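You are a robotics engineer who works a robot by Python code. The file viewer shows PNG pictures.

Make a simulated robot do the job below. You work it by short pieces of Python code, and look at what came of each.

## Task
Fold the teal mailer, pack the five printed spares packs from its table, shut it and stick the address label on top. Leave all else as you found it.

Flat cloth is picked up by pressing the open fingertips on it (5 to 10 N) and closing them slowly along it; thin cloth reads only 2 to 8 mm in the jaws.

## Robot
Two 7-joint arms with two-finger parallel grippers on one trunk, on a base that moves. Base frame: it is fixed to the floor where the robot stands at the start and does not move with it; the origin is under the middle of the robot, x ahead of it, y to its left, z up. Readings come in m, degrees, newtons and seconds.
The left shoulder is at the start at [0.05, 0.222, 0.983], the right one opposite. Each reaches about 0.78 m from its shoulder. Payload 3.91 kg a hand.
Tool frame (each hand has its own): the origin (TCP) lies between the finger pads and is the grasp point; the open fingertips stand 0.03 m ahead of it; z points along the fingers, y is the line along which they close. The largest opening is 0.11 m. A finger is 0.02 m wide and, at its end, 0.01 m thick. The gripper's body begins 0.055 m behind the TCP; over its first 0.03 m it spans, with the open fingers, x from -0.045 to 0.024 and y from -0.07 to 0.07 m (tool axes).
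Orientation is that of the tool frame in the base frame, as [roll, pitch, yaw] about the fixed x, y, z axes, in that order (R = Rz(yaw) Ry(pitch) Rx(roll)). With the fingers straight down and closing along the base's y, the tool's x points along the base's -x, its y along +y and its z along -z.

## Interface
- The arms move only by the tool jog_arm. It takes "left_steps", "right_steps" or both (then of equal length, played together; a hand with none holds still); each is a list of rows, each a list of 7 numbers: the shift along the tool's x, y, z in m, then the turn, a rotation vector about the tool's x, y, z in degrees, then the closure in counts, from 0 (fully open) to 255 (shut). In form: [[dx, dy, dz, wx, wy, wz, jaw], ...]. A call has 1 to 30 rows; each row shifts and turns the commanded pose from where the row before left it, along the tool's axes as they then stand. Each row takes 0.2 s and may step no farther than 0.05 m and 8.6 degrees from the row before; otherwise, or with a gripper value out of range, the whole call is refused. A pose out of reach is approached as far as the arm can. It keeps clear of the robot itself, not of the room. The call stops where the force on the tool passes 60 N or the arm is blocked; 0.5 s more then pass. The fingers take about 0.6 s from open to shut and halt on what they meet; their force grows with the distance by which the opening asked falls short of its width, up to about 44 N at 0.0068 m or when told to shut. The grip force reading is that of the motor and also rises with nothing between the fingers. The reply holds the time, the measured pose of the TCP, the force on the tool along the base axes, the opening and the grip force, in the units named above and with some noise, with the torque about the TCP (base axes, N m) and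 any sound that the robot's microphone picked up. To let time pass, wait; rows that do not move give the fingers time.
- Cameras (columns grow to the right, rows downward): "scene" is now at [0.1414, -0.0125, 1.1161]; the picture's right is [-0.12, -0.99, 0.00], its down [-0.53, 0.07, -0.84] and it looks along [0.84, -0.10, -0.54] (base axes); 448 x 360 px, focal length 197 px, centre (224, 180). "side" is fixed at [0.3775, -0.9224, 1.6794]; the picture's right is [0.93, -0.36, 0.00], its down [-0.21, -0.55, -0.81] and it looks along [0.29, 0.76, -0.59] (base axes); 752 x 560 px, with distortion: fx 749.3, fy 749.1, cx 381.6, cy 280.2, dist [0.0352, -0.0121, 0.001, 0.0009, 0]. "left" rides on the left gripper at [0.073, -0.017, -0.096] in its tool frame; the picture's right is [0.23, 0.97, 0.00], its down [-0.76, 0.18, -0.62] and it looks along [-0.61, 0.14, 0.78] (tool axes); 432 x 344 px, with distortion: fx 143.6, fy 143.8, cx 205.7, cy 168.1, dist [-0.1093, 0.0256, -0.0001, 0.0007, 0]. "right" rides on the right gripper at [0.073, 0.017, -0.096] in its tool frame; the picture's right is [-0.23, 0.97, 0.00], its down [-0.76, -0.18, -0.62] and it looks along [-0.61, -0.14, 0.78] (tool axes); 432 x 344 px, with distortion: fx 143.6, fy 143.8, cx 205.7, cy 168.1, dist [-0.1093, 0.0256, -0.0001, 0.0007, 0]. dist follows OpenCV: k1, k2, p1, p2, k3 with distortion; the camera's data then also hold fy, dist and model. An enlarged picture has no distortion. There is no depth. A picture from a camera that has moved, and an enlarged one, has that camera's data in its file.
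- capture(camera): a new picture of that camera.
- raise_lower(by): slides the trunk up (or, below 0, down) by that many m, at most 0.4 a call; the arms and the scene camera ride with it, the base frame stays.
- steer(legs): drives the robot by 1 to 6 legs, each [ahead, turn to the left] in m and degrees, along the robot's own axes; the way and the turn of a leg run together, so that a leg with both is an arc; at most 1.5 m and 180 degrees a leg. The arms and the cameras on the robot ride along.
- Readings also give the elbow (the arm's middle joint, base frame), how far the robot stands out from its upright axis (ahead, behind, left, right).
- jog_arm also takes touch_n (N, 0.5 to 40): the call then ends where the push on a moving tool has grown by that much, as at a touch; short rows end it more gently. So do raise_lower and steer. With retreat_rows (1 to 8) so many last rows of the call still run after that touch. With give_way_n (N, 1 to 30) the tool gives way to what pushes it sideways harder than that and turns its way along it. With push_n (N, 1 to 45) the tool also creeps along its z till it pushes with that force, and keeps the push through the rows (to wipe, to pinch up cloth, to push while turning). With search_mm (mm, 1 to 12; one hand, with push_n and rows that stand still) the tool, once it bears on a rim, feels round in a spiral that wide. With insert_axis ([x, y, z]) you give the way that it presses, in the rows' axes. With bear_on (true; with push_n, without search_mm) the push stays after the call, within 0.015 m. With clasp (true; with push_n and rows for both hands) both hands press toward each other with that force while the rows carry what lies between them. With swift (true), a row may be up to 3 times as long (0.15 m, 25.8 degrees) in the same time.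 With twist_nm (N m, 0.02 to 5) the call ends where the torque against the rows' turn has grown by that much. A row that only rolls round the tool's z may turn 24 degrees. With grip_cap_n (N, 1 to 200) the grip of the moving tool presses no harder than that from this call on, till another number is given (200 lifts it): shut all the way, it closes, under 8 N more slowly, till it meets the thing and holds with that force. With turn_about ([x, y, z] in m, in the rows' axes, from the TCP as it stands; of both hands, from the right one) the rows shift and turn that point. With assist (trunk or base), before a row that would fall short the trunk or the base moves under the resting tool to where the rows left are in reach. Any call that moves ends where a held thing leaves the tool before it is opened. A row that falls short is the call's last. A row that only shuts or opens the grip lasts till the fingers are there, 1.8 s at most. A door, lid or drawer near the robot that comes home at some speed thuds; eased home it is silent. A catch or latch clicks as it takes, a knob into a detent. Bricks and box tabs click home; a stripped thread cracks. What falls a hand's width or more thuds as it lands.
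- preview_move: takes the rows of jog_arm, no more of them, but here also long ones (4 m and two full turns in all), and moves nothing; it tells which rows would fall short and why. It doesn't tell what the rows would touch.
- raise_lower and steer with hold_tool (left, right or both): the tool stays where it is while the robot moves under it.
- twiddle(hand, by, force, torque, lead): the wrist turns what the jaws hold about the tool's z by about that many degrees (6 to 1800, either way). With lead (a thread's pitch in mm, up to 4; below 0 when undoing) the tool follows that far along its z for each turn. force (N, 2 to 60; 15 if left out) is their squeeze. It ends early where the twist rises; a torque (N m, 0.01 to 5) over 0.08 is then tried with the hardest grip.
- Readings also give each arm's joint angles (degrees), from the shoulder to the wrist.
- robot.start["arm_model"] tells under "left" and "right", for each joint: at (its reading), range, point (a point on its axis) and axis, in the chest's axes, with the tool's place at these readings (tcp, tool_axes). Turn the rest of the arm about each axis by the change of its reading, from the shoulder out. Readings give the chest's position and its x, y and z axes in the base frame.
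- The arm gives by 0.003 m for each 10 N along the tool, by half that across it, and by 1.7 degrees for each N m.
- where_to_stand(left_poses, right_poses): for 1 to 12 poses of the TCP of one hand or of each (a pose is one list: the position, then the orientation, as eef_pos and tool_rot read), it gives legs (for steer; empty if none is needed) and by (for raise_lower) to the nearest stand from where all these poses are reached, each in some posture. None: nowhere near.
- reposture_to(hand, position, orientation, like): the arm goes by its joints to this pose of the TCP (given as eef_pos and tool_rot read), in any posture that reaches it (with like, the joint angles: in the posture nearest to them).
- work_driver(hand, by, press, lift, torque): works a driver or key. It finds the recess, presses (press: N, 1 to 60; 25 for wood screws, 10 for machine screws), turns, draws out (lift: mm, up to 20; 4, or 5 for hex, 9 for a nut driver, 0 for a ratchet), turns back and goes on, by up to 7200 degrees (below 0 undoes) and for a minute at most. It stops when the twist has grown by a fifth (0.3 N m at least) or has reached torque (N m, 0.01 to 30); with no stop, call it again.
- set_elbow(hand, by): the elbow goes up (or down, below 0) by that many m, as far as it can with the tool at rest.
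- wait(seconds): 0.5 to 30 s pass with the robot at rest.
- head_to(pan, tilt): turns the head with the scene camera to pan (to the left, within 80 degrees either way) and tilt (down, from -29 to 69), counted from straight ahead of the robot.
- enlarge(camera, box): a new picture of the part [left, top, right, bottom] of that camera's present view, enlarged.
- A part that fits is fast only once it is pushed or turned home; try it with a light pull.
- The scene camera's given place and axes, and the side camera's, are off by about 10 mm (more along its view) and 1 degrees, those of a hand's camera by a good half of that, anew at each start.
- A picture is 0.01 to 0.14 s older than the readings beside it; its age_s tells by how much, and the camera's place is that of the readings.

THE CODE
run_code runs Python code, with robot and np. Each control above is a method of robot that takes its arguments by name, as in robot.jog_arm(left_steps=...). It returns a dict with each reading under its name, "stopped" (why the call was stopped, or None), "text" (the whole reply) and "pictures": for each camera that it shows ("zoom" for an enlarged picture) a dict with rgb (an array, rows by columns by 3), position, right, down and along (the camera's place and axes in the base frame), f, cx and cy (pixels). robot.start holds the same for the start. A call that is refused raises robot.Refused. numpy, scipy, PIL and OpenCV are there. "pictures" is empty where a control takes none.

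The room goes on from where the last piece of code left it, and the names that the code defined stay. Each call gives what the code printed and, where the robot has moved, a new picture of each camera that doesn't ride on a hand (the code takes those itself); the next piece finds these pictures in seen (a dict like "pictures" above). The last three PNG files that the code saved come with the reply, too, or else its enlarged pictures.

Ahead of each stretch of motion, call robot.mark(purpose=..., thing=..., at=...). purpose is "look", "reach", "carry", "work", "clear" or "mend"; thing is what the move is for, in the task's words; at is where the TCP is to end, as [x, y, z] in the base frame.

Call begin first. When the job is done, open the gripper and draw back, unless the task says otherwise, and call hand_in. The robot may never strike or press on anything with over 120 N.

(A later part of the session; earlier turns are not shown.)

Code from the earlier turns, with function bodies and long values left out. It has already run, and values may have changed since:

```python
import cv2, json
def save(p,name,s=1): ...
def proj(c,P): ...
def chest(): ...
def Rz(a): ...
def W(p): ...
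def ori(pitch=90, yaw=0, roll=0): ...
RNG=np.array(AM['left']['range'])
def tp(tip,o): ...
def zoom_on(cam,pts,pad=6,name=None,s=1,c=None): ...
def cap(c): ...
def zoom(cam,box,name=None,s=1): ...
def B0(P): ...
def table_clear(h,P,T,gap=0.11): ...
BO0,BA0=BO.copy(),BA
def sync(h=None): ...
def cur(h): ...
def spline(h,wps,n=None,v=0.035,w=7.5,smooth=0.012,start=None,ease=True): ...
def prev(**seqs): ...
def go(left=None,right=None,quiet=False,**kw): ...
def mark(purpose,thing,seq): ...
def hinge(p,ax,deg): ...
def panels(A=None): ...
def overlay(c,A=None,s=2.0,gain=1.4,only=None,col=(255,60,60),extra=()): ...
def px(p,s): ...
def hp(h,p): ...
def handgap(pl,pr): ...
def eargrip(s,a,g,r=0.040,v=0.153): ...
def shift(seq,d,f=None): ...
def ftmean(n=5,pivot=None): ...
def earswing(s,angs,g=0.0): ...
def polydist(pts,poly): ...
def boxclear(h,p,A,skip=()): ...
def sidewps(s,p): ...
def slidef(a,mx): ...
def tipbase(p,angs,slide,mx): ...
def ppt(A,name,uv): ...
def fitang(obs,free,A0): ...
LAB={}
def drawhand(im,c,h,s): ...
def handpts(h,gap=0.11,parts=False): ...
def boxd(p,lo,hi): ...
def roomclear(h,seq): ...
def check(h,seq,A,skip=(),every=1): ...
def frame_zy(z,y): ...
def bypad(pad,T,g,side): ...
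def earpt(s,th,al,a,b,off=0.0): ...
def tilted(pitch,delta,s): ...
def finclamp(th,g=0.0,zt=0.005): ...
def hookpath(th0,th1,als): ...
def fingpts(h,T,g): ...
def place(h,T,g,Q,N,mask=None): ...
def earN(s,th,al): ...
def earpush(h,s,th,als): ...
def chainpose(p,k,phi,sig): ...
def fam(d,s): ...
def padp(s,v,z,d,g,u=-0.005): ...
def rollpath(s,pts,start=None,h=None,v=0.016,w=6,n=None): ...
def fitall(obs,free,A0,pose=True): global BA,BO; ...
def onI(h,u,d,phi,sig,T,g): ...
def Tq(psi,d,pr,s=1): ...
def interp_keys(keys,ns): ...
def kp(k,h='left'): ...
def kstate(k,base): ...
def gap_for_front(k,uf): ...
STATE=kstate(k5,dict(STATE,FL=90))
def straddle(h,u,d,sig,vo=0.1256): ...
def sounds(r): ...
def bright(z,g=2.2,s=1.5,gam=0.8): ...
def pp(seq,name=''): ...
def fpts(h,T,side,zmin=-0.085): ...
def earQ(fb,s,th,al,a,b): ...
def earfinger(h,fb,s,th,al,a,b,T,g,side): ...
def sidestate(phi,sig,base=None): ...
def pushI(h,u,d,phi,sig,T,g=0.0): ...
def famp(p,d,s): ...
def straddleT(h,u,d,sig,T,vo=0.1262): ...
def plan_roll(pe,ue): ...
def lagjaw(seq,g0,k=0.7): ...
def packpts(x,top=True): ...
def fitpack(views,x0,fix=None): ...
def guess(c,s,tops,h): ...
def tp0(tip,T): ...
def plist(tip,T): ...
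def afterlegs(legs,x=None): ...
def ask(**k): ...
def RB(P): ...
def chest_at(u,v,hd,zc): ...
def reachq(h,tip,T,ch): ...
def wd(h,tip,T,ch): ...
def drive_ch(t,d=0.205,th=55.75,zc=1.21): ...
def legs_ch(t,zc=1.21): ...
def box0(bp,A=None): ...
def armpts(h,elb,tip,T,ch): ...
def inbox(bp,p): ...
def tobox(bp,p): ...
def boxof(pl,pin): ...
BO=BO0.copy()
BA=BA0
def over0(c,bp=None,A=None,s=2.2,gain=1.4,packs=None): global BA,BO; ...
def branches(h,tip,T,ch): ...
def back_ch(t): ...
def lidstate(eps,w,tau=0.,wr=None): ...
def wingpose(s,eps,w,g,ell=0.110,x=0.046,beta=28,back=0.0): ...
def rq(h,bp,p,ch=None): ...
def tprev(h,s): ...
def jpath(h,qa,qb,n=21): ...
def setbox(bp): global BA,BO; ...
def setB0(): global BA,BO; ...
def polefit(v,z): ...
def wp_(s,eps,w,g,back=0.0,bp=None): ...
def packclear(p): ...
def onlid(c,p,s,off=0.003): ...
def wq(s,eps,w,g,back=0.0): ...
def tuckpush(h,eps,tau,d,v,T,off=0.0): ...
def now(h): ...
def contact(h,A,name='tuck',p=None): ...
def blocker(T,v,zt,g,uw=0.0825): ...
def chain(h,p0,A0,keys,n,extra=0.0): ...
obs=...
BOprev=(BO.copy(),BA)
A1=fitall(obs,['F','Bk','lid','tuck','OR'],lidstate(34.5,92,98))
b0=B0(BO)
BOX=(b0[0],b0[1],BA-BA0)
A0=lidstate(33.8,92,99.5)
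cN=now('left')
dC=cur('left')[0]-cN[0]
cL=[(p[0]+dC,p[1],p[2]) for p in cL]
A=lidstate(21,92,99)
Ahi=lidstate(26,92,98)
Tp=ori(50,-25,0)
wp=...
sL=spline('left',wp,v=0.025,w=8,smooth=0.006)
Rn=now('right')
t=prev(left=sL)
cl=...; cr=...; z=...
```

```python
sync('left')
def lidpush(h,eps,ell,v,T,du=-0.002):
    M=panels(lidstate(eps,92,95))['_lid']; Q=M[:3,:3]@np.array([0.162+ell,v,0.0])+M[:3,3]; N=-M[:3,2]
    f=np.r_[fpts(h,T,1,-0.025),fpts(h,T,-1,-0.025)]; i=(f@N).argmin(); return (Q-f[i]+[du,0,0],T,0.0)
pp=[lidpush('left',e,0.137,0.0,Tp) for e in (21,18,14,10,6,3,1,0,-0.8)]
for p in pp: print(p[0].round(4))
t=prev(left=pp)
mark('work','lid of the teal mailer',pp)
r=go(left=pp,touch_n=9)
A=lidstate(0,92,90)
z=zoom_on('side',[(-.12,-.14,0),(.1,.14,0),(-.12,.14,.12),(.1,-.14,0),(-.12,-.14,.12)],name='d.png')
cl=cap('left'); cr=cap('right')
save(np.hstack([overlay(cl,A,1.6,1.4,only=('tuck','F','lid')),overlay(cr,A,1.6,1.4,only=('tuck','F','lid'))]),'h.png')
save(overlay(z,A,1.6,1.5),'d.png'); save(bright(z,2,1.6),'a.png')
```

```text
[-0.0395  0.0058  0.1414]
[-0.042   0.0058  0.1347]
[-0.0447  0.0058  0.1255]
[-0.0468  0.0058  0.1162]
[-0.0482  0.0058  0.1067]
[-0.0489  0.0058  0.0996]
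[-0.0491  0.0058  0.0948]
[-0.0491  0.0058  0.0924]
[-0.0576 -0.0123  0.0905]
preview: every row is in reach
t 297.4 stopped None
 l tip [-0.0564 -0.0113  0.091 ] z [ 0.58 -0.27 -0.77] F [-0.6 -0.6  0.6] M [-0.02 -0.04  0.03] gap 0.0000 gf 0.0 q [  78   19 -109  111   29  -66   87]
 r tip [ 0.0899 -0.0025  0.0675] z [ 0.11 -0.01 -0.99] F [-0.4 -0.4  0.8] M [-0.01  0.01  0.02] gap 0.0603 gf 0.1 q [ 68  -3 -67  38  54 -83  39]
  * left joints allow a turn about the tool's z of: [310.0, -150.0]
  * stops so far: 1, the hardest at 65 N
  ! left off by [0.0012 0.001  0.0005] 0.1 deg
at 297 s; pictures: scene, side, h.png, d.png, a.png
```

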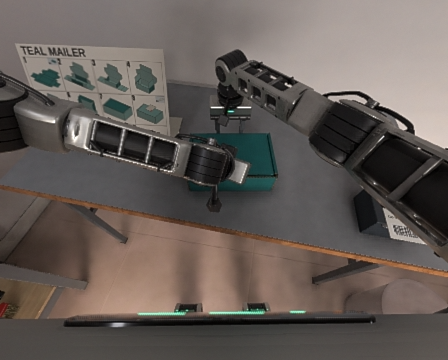

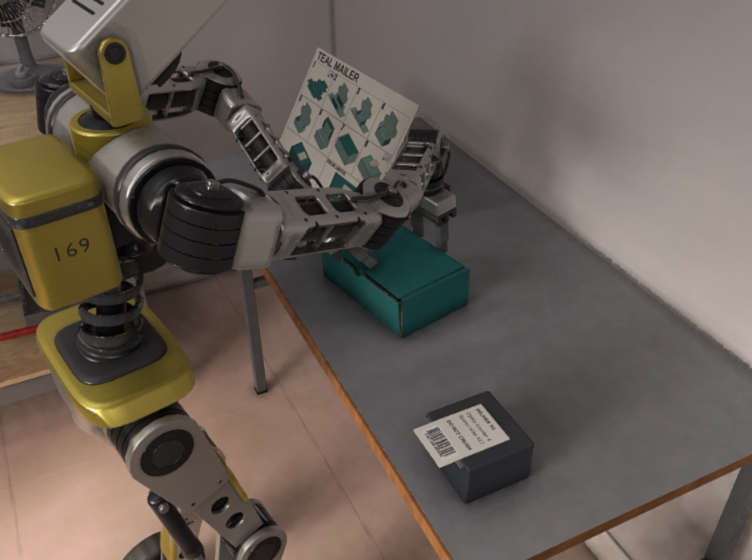

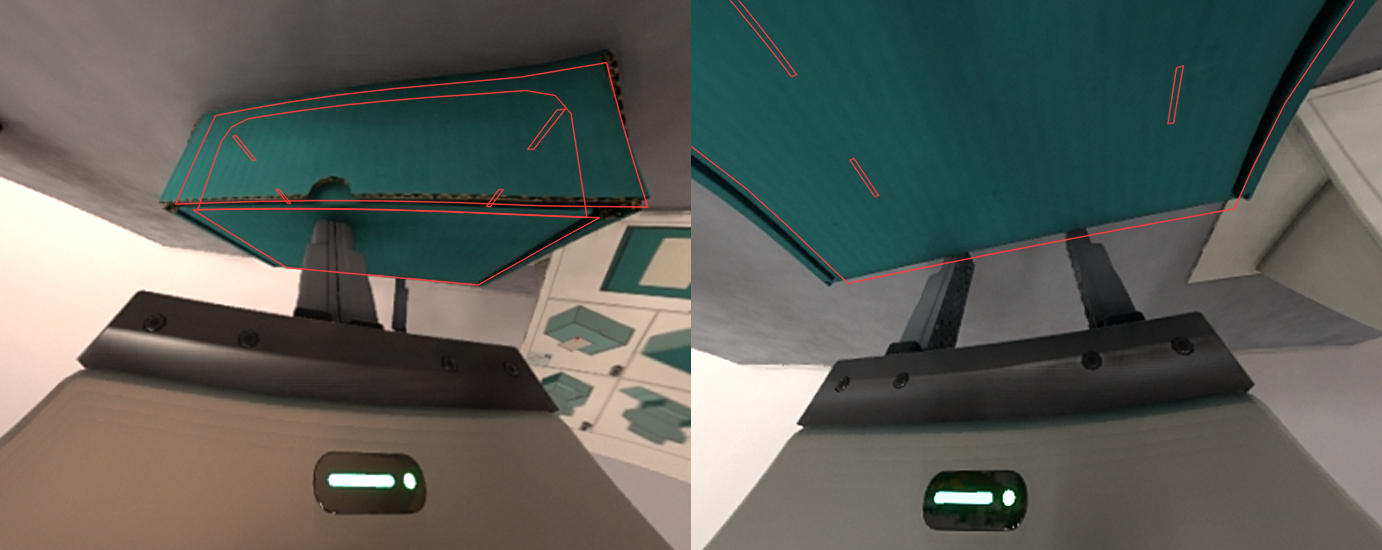

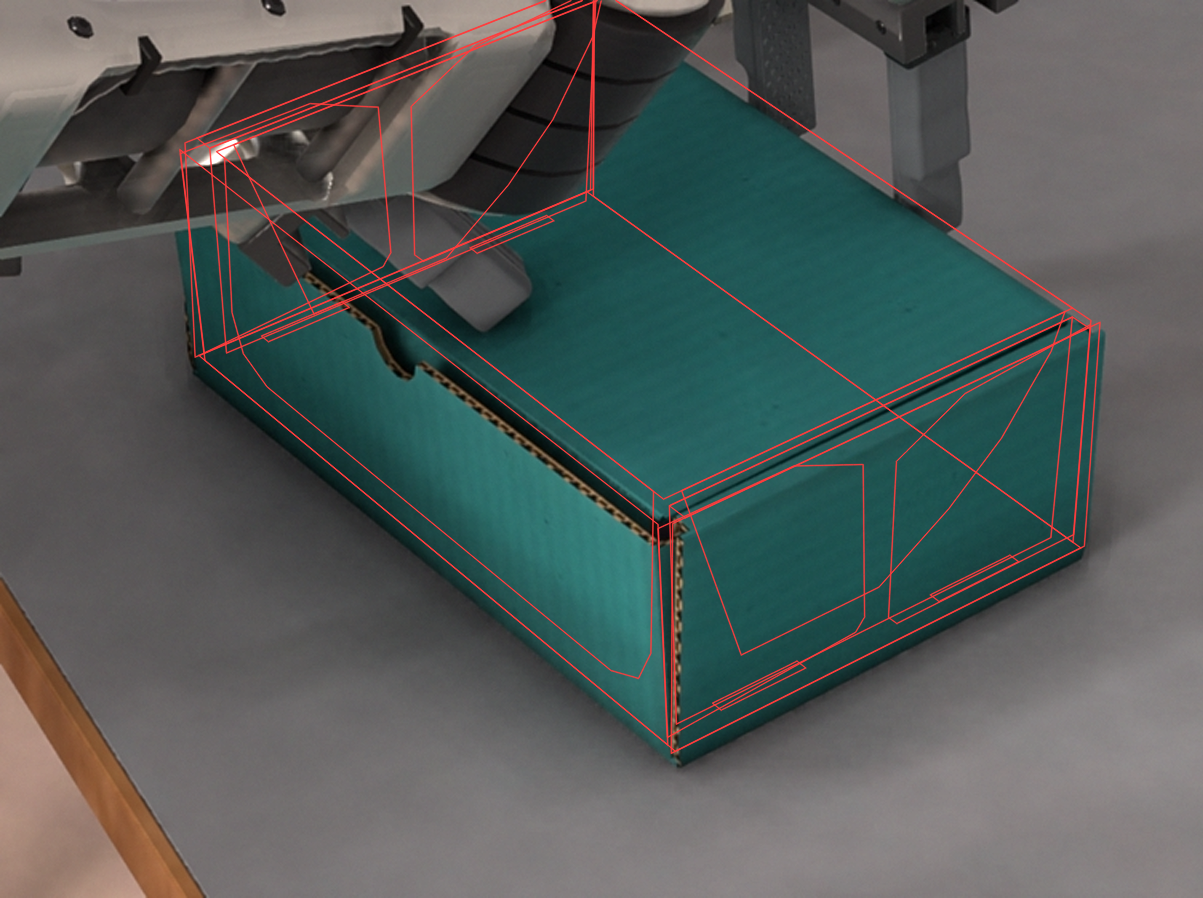

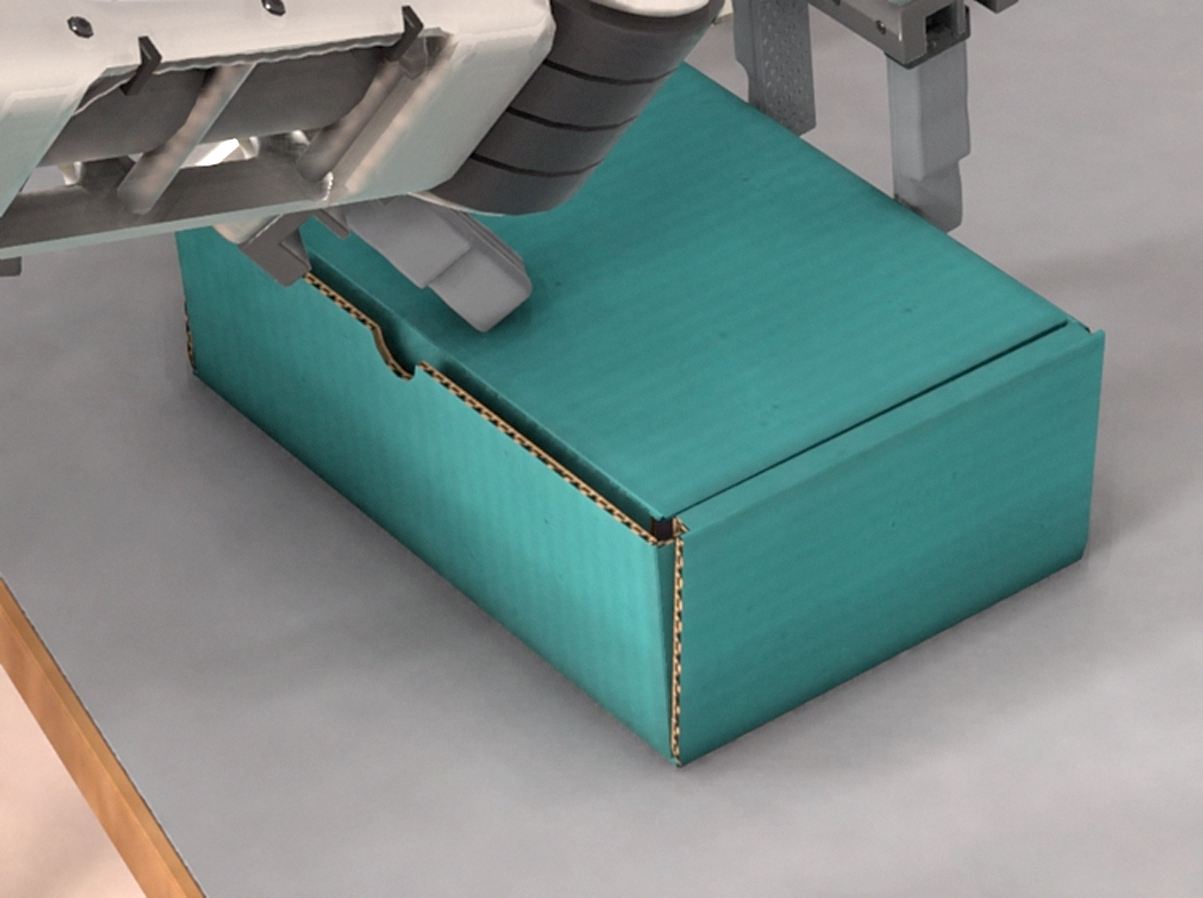

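```python
obs=[(z,1.6,'OR',(-.0805,-.1235),(678,763)),(z,1.6,'OR',(-.0805,-.2062),(680,537)),(z,1.6,'OR',(.0805,-.2062),(1100,333)),(z,1.6,'OR',(.0805,-.1235),(1082,554)),(z,1.6,'F',(-.162,-.12),(658,541)),
(z,1.6,'F',(-.079,.12),(196,370)),(z,1.6,'lid',(.3165,-.112),(665,519)),(z,1.6,'F',(-.162,0.0),(398,344)),(z,1.6,'lid',(.162,-.112),(1066,322)),
(cl,1.6,'F',(-.162,-.12),(162,203)),(cl,1.6,'F',(-.162,.12),(648,199)),(cl,1.6,'F',(-.162,0.0),(329,199)),
(cr,1.6,'Bk',(.162,.12),(1248-691,199)),(cr,1.6,'Bk',(.162,-.12),(830-691,284))]
BOprev=(BO.copy(),BA)
A1=fitall(obs,['F','Bk','lid','OR'],lidstate(0,92,90))
print('eps',180-A1['Bk']-A1['lid'], 'shift',(Rz(-BOprev[1])@(BO-BOprev[0])).round(4),BA-BOprev[1])
print(contact('left',A1,'lid'))
b0=B0(BO); BOX=(b0[0],b0[1],BA-BA0); print(BOX)
save(overlay(z,A1,1.6,1.5),'d.png')
print(LAB)
setB0()
zd=zoom_on('side',[(-.1,-.31,0),(.06,-.44,0),(-.1,-.44,0),(.06,-.31,.08),(-.1,-.31,.08)],name='a.png'); save(bright(zd,1.6,1.6),'a.png')
setbox(BOX)
zc=zoom('side',[270,110,400,220],'b.png',1); save(bright(zc,1.4,1.6),'b.png')
```

```text
{'F': 85.5, 'Bk': 91.0, 'lid': 89.7, 'OR': 90.6} frame [0.0968 0.0627 0.    ] 9.86 res 3.5
eps -0.7000000000000028 shift [-0.0042 -0.0046  0.    ] 0.6669989249112831
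[ 0.2943  0.0062 -0.0002]
(np.float64(0.09676533774682237), np.float64(0.06268954410809238), np.float64(9.864531226881642))
{'backL': array([ 0.7996, -0.2413,  0.8753]), 'backR': array([ 0.8062, -0.3166,  0.8755]), 'frontR': array([ 0.6933, -0.3272,  0.874 ]), 'frontL': array([ 0.6861, -0.2513,  0.8743]), 'barL': array([ 0.7091, -0.2373,  0.8738]), 'barR': array([ 0.7185, -0.3364,  0.8739]), 'dBL': array([ 0.8235, -0.2192,  0.873 ]), 'dBR': array([ 0.8338, -0.3346,  0.8733]), 'dFRbot': array([ 0.7285, -0.3447,  0.8027])}
at 297 s; pictures: d.png, a.png, b.png
```

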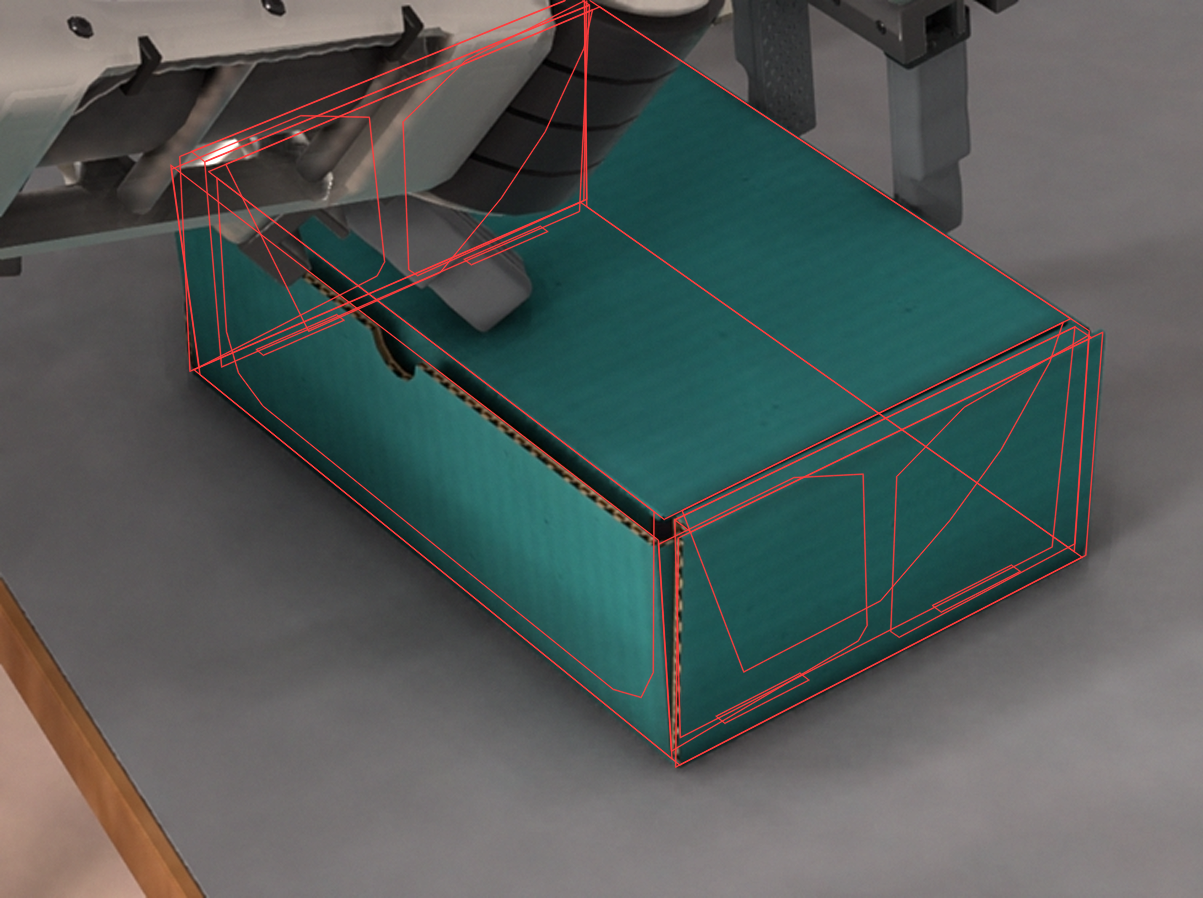

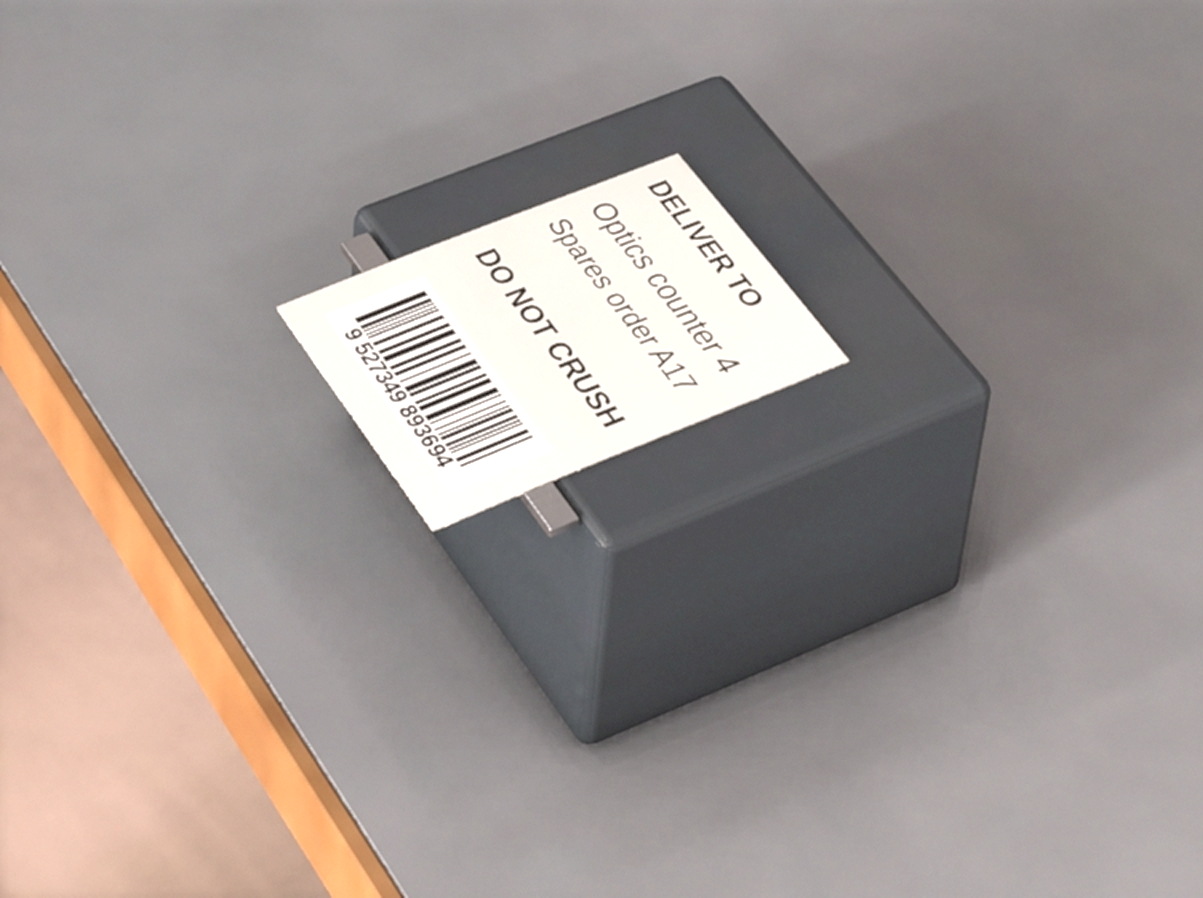

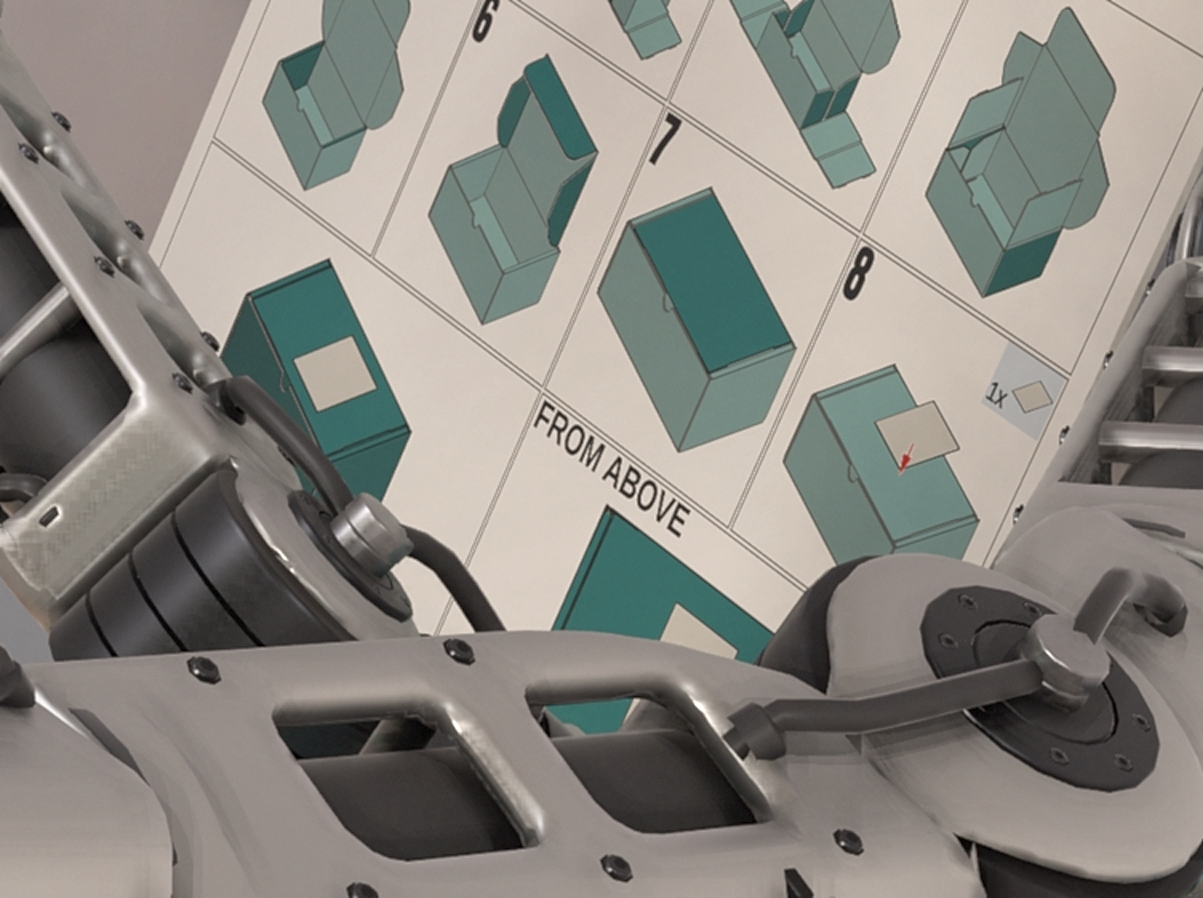

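```python
STATE.update(F=85.5,Bk=91.0,OR=90.6)
AC=lidstate(-0.5,92,90)
LB={k:B0(v) for k,v in LAB.items()}; print({k:v.round(4).tolist() for k,v in LB.items()})
sync(); print(cur('right')[0],cur('left')[0])
TL0=ori(0,-1.7,-90)
pre=tobox(BOX,(np.array([-0.108,-0.3652,0.075]),TL0,0.03)); grasp=tobox(BOX,(np.array([-0.072,-0.3663,0.075]),TL0,0.03))
print(pre[0],grasp[0])
yb=-1.7-BOX[2]
wp=[((0.098,-0.005,0.115),ori(80,0,0),None),((0.03,-0.17,0.17),ori(58,-4,-25),0.05),((-0.14,-0.29,0.16),ori(28,-8,-62),0.035),(pre[0]+[-0.025,0.008,0.025],ori(6,yb,-85),0.03),(pre[0],pre[1],0.03)]
sR=spline('right',wp,v=0.042,w=8,smooth=0.02)
ch=chest()
for p in sR: print(inbox(BOX,p)[0].round(3),boxclear('right',p,AC)[0],round(table_clear('right',*tp(p[0],p[1]),p[2]),3),roomclear('right',[p]),rq('right',BOX,p,ch))
t=prev(right=sR)
```

```text
{'backL': [0.027, -0.332, 0.0754], 'backR': [0.0244, -0.4076, 0.0757], 'frontR': [-0.0889, -0.4044, 0.0742], 'frontL': [-0.0869, -0.3282, 0.0745], 'barL': [-0.0623, -0.317, 0.0739], 'barR': [-0.0649, -0.4166, 0.074], 'dBL': [0.0534, -0.3129, 0.0732], 'dBR': [0.0497, -0.4287, 0.0735], 'dFRbot': [-0.0561, -0.426, 0.0029]}
[0.0942 0.001  0.0675] [-0.0522 -0.0061  0.091 ]
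[-0.275  -0.3865  0.075 ] [-0.2398 -0.3937  0.075 ]
[0.191 0.077 0.088] 0.0066 0.086 card 0.126 disp 0.345 (0.556, (25.0, [78, 2, -89, 45, 75, -76, 45], [-0.02, -0.14, 0.35]))
[0.19  0.059 0.117] 0.0289 0.115 card 0.151 disp 0.335 (0.528, (33.0, [80, 10, -89, 60, 72, -78, 50], [-0.02, -0.18, 0.36]))
[0.183 0.022 0.132] 0.0407 0.127 card 0.193 disp 0.306 (0.487, (42.0, [87, 19, -99, 76, 74, -72, 54], [-0.01, -0.23, 0.39]))
[ 0.174 -0.017  0.144] 0.0506 0.136 card 0.237 disp 0.277 (0.446, (45.0, [90, 29, -102, 89, 69, -70, 55], [-0.02, -0.28, 0.41]))
[ 0.165 -0.055  0.156] 0.0605 0.146 card 0.282 disp 0.251 (0.406, (44.0, [91, 38, -103, 100, 63, -70, 55], [-0.04, -0.33, 0.41]))
[ 0.154 -0.092  0.166] 0.0691 0.154 card 0.326 disp 0.217 (0.368, (34.0, [72, 47, -79, 110, 49, -80, 44], [-0.07, -0.37, 0.35]))
[ 0.133 -0.122  0.168] 0.0776 0.153 card 0.362 disp 0.187 (0.328, (24.0, [45, 47, -50, 120, 33, -90, 28], [-0.12, -0.38, 0.27]))
[ 0.107 -0.148  0.167] 0.0894 0.148 card 0.396 disp 0.160 (0.287, (15.0, [11, -7, 2, 129, -11, -98, -40], [-0.24, -0.16, 0.13]))
[ 0.081 -0.174  0.165] 0.1026 0.143 card 0.430 disp 0.133 (0.251, (7.0, [2, -15, 9, 137, -11, -89, -57], [-0.29, -0.13, 0.12]))
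[ 0.055 -0.2    0.163] 0.1195 0.14 card 0.463 disp 0.107 (0.222, (1.0, [-6, -20, 17, 143, -3, -80, -72], [-0.34, -0.11, 0.13]))
[ 0.03  -0.226  0.161] 0.1439 0.136 card 0.496 disp 0.087 (0.204, (-3.0, [-14, -24, 26, 147, 11, -72, -87], [-0.37, -0.1, 0.14]))
[ 0.002 -0.251  0.156] 0.1721 0.13 card 0.528 disp 0.077 (0.2, (-4.0, [-23, -25, 34, 148, 29, -63, -99], [-0.42, -0.11, 0.15]))
[-0.027 -0.276  0.145] 0.2014 0.112 card 0.558 disp 0.055 (0.212, (-2.0, [-35, -23, 38, 146, 46, -49, -111], [-0.47, -0.12, 0.17]))
[-0.058 -0.3    0.132] 0.234 0.101 card 0.588 disp 0.031 (0.236, (3.0, [-48, -18, 37, 141, 67, -33, -128], [-0.52, -0.16, 0.21]))
[-0.088 -0.325  0.119] 0.269 0.093 card 0.620 disp 0.016 (0.269, (9.0, [-56, -14, 37, 133, 103, -25, -163], [-0.55, -0.18, 0.24]))
[-0.116 -0.348  0.106] 0.304 0.08 card 0.651 disp 0.030 (0.308, (18.0, [-26, 86, -73, 125, -82, -97, 61], [-0.27, -0.5, 0.37]))
[-0.119 -0.363  0.087] 0.319 0.062 card 0.665 disp 0.029 (0.35, (18.0, [-39, 79, -57, 115, -88, -97, 60], [-0.3, -0.5, 0.35]))
[-0.108 -0.365  0.075] 0.3164 0.048 card 0.663 disp 0.020 (0.372, (21.0, [-45, 73, -46, 109, -91, -92, 59], [-0.32, -0.49, 0.33]))
preview: right hand would fall short: row 11, 12, 13, 14, 15, 16 (row 11: joint 4 at its end (1 is at the shoulder); short by 0.037 m and 7.0 degrees; another posture of the arm reaches the last pose; with assist the robot looks for a place from which the rows are in reach)
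at 297 s; pictures: scene, side
```

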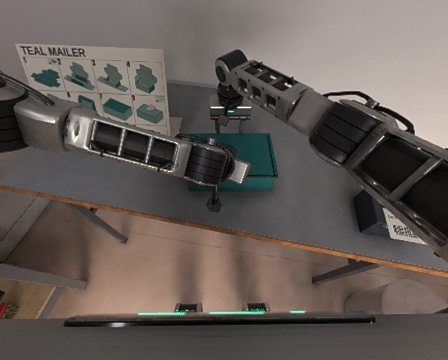

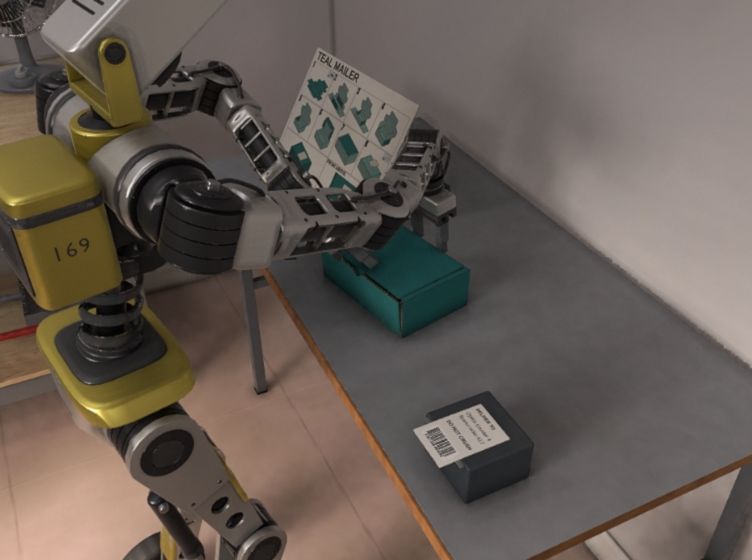

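```python
def b0w(tip,o,g=None):
    p=tobox(BOX,(np.array(tip,float),ori(*o),g)); return p
wp=[((0.098,-0.005,0.115),ori(80,0,0),None),b0w((0.14,-0.12,0.14),(48,8,-25),0.05),b0w((-0.02,-0.21,0.11),(14,2,-62),0.035),b0w((-0.115,-0.30,0.082),(2,-1.7,-87),0.03),b0w((-0.113,-0.365,0.075),(0,-1.7,-90),0.03)]
sR=spline('right',wp,v=0.042,w=8,smooth=0.015)
for p in sR: print(inbox(BOX,p)[0].round(3),boxclear('right',p,AC)[0],round(table_clear('right',*tp(p[0],p[1]),p[2]),3),roomclear('right',[p]),rq('right',BOX,p,ch))
t=prev(right=sR)
```

```text
[0.191 0.077 0.087] 0.0066 0.086 card 0.125 disp 0.345 (0.557, (25.0, [78, 2, -89, 45, 76, -76, 45], [-0.02, -0.14, 0.35]))
[0.19  0.062 0.115] 0.0265 0.112 card 0.147 disp 0.337 (0.53, (32.0, [81, 9, -91, 59, 74, -76, 50], [-0.01, -0.18, 0.37]))
[0.181 0.026 0.121] 0.0301 0.116 card 0.187 disp 0.303 (0.485, (42.0, [86, 19, -99, 76, 72, -71, 57], [-0.01, -0.23, 0.39]))
[ 0.17  -0.011  0.126] 0.0323 0.118 card 0.230 disp 0.269 (0.44, (45.0, [87, 28, -102, 91, 63, -69, 60], [-0.02, -0.28, 0.39]))
[ 0.16  -0.048  0.131] 0.0344 0.12 card 0.272 disp 0.235 (0.398, (42.0, [81, 38, -96, 102, 51, -72, 59], [-0.04, -0.33, 0.37]))
[ 0.15  -0.085  0.135] 0.0363 0.122 card 0.315 disp 0.198 (0.359, (32.0, [49, 43, -60, 112, 31, -83, 39], [-0.1, -0.36, 0.27]))
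[ 0.137 -0.118  0.139] 0.0498 0.122 card 0.354 disp 0.159 (0.326, (24.0, [12, 3, -5, 120, -2, -90, -19], [-0.23, -0.2, 0.13]))
[ 0.113 -0.135  0.135] 0.0575 0.115 card 0.376 disp 0.134 (0.296, (17.0, [2, -4, 0, 127, -7, -82, -31], [-0.28, -0.18, 0.12]))
[ 0.088 -0.149  0.13 ] 0.062 0.108 card 0.396 disp 0.112 (0.271, (11.0, [-8, -12, 4, 133, -9, -71, -45], [-0.34, -0.15, 0.12]))
[ 0.062 -0.164  0.125] 0.0689 0.101 card 0.417 disp 0.090 (0.254, (7.0, [-18, -14, 5, 137, -6, -59, -53], [-0.39, -0.15, 0.13]))
[ 0.037 -0.178  0.121] 0.0812 0.092 card 0.437 disp 0.074 (0.245, (6.0, [-28, -16, 8, 138, 1, -45, -64], [-0.44, -0.14, 0.15]))
[ 0.012 -0.192  0.116] 0.1013 0.079 card 0.458 disp 0.063 (0.247, (6.0, [-37, -16, 10, 138, 13, -31, -76], [-0.48, -0.15, 0.17]))
[-0.014 -0.207  0.111] 0.1252 0.064 card 0.480 disp 0.057 (0.257, (8.0, [-45, -14, 12, 136, 34, -17, -97], [-0.51, -0.17, 0.2]))
[-0.04  -0.229  0.104] 0.1579 0.056 card 0.509 disp 0.070 (0.271, (11.0, [-52, -9, 13, 133, 80, -7, -144], [-0.53, -0.2, 0.22]))
[-0.066 -0.254  0.096] 0.1946 0.061 card 0.542 disp 0.052 (0.289, (15.0, [-49, 59, -29, 129, -85, -68, 46], [-0.37, -0.47, 0.29]))
[-0.092 -0.279  0.089] 0.2318 0.059 card 0.575 disp 0.041 (0.313, (21.0, [-42, 67, -45, 123, -89, -82, 48], [-0.34, -0.48, 0.31]))
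[-0.112 -0.307  0.082] 0.2679 0.056 card 0.610 disp 0.026 (0.338, (25.0, [-40, 69, -52, 118, -92, -90, 50], [-0.33, -0.48, 0.31]))
[-0.114 -0.345  0.077] 0.3015 0.052 card 0.646 disp 0.025 (0.36, (21.0, [-45, 71, -47, 112, -92, -92, 56], [-0.33, -0.49, 0.33]))
[-0.113 -0.365  0.075] 0.3185 0.05 card 0.664 disp 0.025 (0.372, (20.0, [-40, 74, -53, 109, -90, -95, 59], [-0.31, -0.49, 0.33]))
preview: every row is in reach
at 297 s; pictures: scene, side
```

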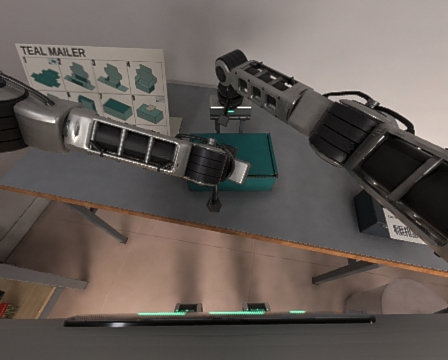

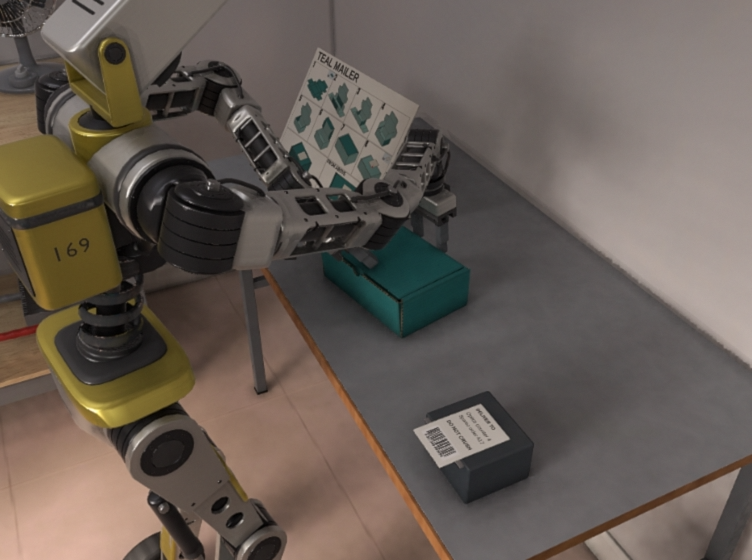

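```python
wp=[((0.098,-0.005,0.115),ori(80,0,0),None),b0w((0.15,-0.11,0.125),(38,8,-22),0.05),b0w((0.02,-0.19,0.10),(8,2,-58),0.035),b0w((-0.115,-0.295,0.08),(1,-1.7,-87),0.03),b0w((-0.113,-0.365,0.075),(0,-1.7,-90),0.03)]
sR=spline('right',wp,v=0.042,w=8,smooth=0.015)
c0=cur('left')
l1=spline('left',[(c0[0]+[-0.004,0.012,0.03],ori(54,-25,0),None)],n=5)
l2=spline('left',[((0.015,0.025,0.14),ori(78,-15,0),0.036)],n=len(sR)-5,start=l1[-1])
sL=l1+l2
for p,q in zip(sR,sL): print(inbox(BOX,p)[0].round(3),boxclear('right',p,AC)[0],round(table_clear('right',*tp(p[0],p[1]),p[2]),3),roomclear('right',[p]),rq('right',BOX,p,ch)[0],'| L',q[0].round(3),round(handgap(q,p),3),roomclear('left',[q])[:10])
t=prev(right=sR,left=sL)
ok='every row' in t and min(handgap(q,p) for p,q in zip(sR,sL))>0.02 and min(boxclear('right',p,AC)[0] for p in sR[1:])>0.015
print(ok)
if ok:
    mark('reach','address label',sR)
    r=go(right=sR,left=sL)
    cr=cap('right'); cl=cap('left')
    save(np.hstack([bright(cl,1.3,1.6),bright(cr,1.3,1.6)]),'h.png')
    setB0(); zd=zoom_on('side',[(-.18,-.31,0.03),(.04,-.44,0.03),(-.18,-.44,0.03),(.04,-.31,.1),(-.18,-.31,.1)],name='a.png'); save(bright(zd,1.5,1.6),'a.png'); setbox(BOX)
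```

```text
[0.191 0.077 0.087] 0.0067 0.086 card 0.125 disp 0.345 0.557 | L [-0.053 -0.005  0.095] 0.044 card 0.218
[0.191 0.064 0.114] 0.0259 0.111 card 0.145 disp 0.338 0.53 | L [-0.054 -0.002  0.102] 0.037 card 0.220
[0.184 0.034 0.117] 0.026 0.112 card 0.179 disp 0.308 0.489 | L [-0.055  0.001  0.11 ] 0.023 card 0.223
[0.177 0.003 0.119] 0.025 0.111 card 0.213 disp 0.276 0.448 | L [-0.056  0.004  0.117] 0.025 card 0.225
[ 0.17  -0.027  0.121] 0.0241 0.11 card 0.248 disp 0.245 0.41 | L [-0.056  0.006  0.121] 0.033 card 0.226
[ 0.162 -0.058  0.122] 0.0232 0.109 card 0.283 disp 0.213 0.376 | L [-0.054  0.007  0.122] 0.046 card 0.224
[ 0.155 -0.089  0.124] 0.0229 0.108 card 0.317 disp 0.179 0.347 | L [-0.049  0.008  0.123] 0.051 card 0.219
[ 0.143 -0.113  0.123] 0.0354 0.105 card 0.345 disp 0.146 0.325 | L [-0.043  0.009  0.124] 0.059 card 0.215
[ 0.121 -0.128  0.119] 0.0392 0.093 card 0.362 disp 0.124 0.307 | L [-0.038  0.011  0.126] 0.078 card 0.210
[ 0.099 -0.142  0.115] 0.0471 0.078 card 0.379 disp 0.104 0.294 | L [-0.033  0.012  0.127] 0.102 card 0.206
[ 0.076 -0.155  0.111] 0.0533 0.065 card 0.397 disp 0.083 0.289 | L [-0.028  0.013  0.128] 0.127 card 0.201
[ 0.054 -0.169  0.107] 0.0682 0.052 card 0.416 disp 0.064 0.289 | L [-0.023  0.015  0.13 ] 0.151 card 0.197
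[ 0.032 -0.183  0.102] 0.086 0.041 card 0.438 disp 0.052 0.297 | L [-0.018  0.016  0.131] 0.182 card 0.192
[ 0.005 -0.202  0.098] 0.1128 0.036 card 0.466 disp 0.043 0.302 | L [-0.013  0.017  0.133] 0.22 card 0.187
[-0.027 -0.227  0.093] 0.1495 0.029 card 0.500 disp 0.054 0.305 | L [-0.008  0.019  0.134] 0.262 card 0.183
[-0.059 -0.251  0.088] 0.1884 0.043 card 0.535 disp 0.052 0.313 | L [-0.003  0.02   0.135] 0.298 card 0.178
[-0.09  -0.276  0.084] 0.2284 0.052 card 0.571 disp 0.041 0.327 | L [0.002 0.022 0.137] 0.334 card 0.173
[-0.113 -0.305  0.079] 0.2667 0.054 card 0.608 disp 0.027 0.344 | L [0.007 0.023 0.138] 0.373 card 0.168
[-0.114 -0.345  0.076] 0.3011 0.051 card 0.646 disp 0.025 0.362 | L [0.012 0.024 0.139] 0.413 card 0.164
[-0.113 -0.365  0.075] 0.3185 0.05 card 0.664 disp 0.025 0.372 | L [0.015 0.025 0.14 ] 0.433 card 0.161
preview: every row is in reach
True
t 302.1 stopped None
 l tip [0.016  0.0257 0.1407] z [ 0.2  -0.05 -0.98] F [ 0.3 -1.2 -0.1] M [-0.01  0.01 -0.01] gap 0.0362 gf 0.0 q [ 88  12 -98  81  79 -74  56]
 r tip [-0.2817 -0.3846  0.0771] z [ 0.98 -0.2  -0.  ] F [-0.5 -0.4  0.5] M [-0.01  0.    0.02] gap 0.0299 gf 0.0 q [  10   76 -112  109  -81 -108   59]
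  * left joints allow a turn about the tool's z of: [230.0, -120.0]
  * right joints allow a turn about the tool's z of: [110.0, -230.0]
  * stops so far: 1, the hardest at 65 N
  ! right off by [-0.0017  0.0009  0.0022] 0.2 deg
at 302 s; pictures: scene, side, h.png, a.png
```

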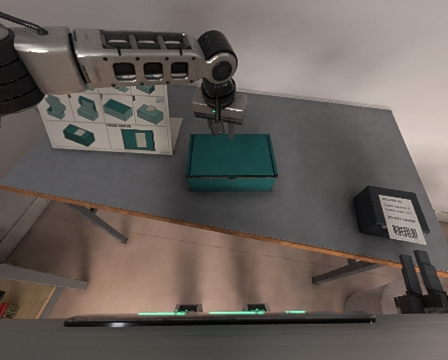

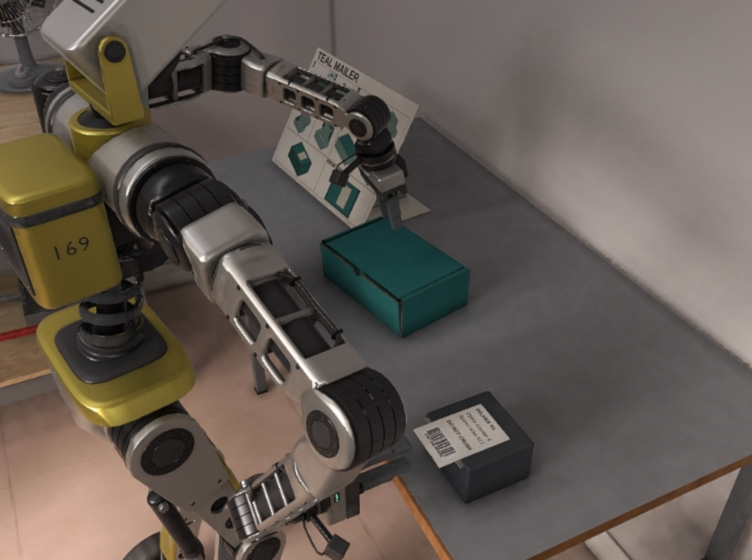

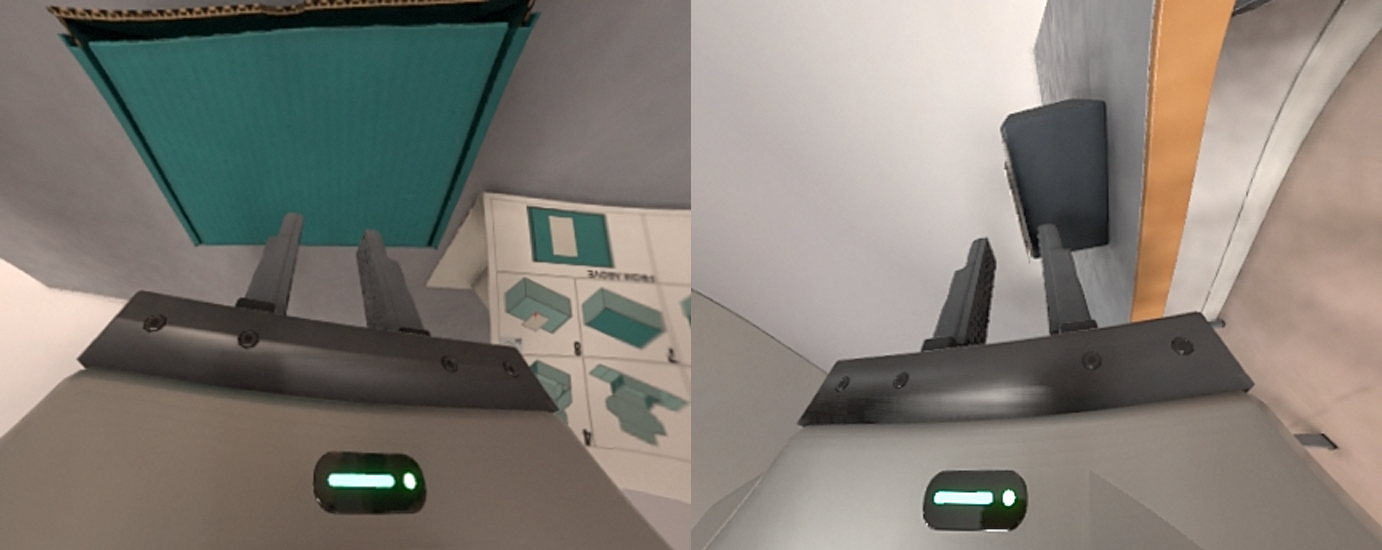

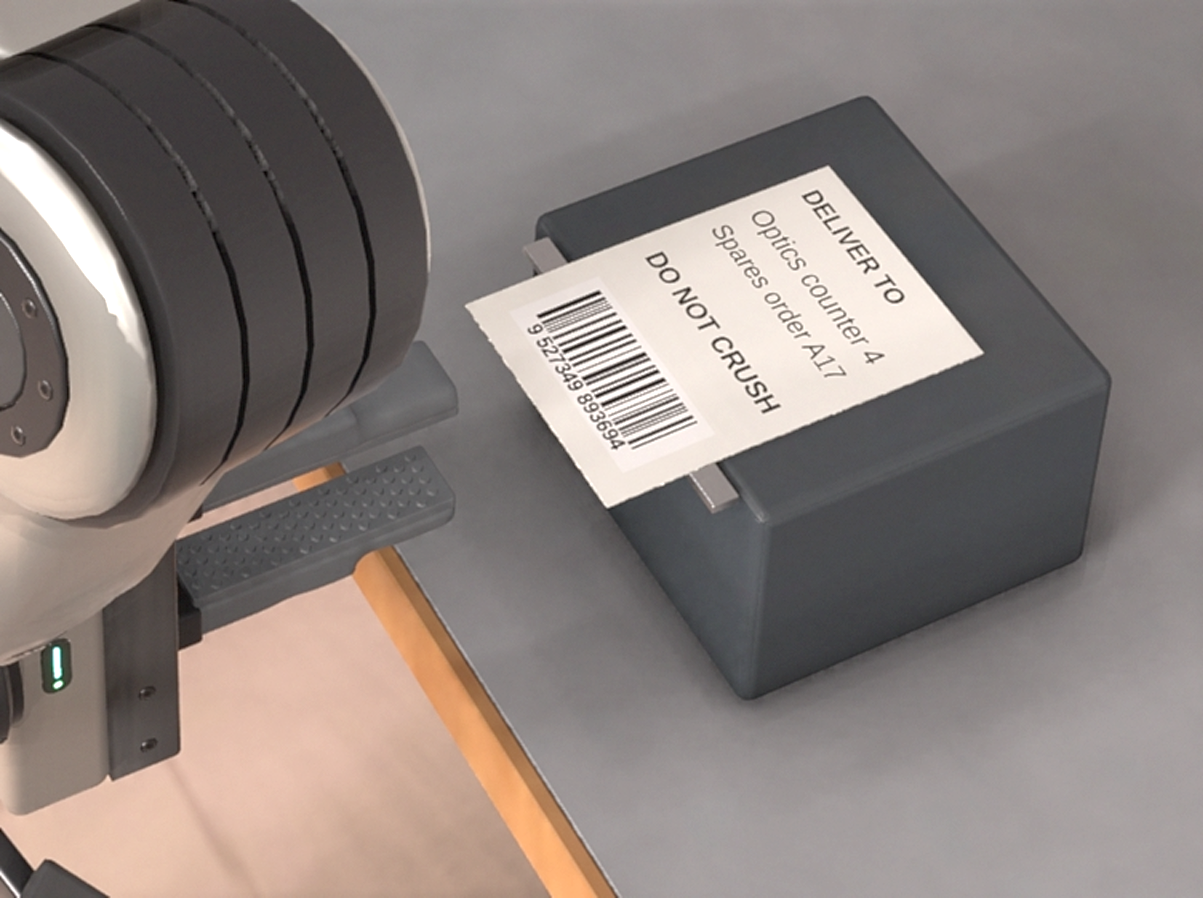

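```python
setB0()
def draw(c,polys,s=3,g=1.3,cols=((255,40,40),(40,255,40),(60,120,255))):
    im=bright(c,g,s)
    for k,p in enumerate(polys):
        p=np.array(p,float); q=np.concatenate([np.linspace(a,b,8) for a,b in zip(p,np.roll(p,-1,0))])
        uv=(proj(c,W(q))+.5)*s-.5
        for i in range(len(q)-1): cv2.line(im,tuple(int(t) for t in uv[i]*8),tuple(int(t) for t in uv[i+1]*8),cols[k%len(cols)],1,cv2.LINE_AA,3)
    return im
lab=[LB[k] for k in ('backL','backR','frontR','frontL')]
pR=now('right'); print(pR[0],pR[1].round(3))
def pads(p,g):
    return [[p[0]+p[1]@np.array([x,s*g/2,z_]) for x,z_ in ((-.01,0),(.01,0),(.01,-.05),(-.01,-.05))] for s in (1,-1)]
zz=zoom('right',[160,40,280,180],'b.png',1)
save(draw(zz,[lab]+pads(pR,0.03),2.4,1.5),'b.png'); save(draw(zd,[lab]+pads(pR,0.03),1.6,1.4),'a.png')
setbox(BOX); print(RNG)
```

```text
[-0.1149 -0.3645  0.0771] [[-0.031 -0.002  1.   ]
 [-1.    -0.003 -0.031]
 [ 0.003 -1.    -0.002]]
[[ -66.  170.]
 [ -23.  147.]
 [-147.  147.]
 [   2.  144.]
 [-164.  164.]
 [-115.  115.]
 [-172.  172.]]
at 302 s; pictures: b.png, a.png
```

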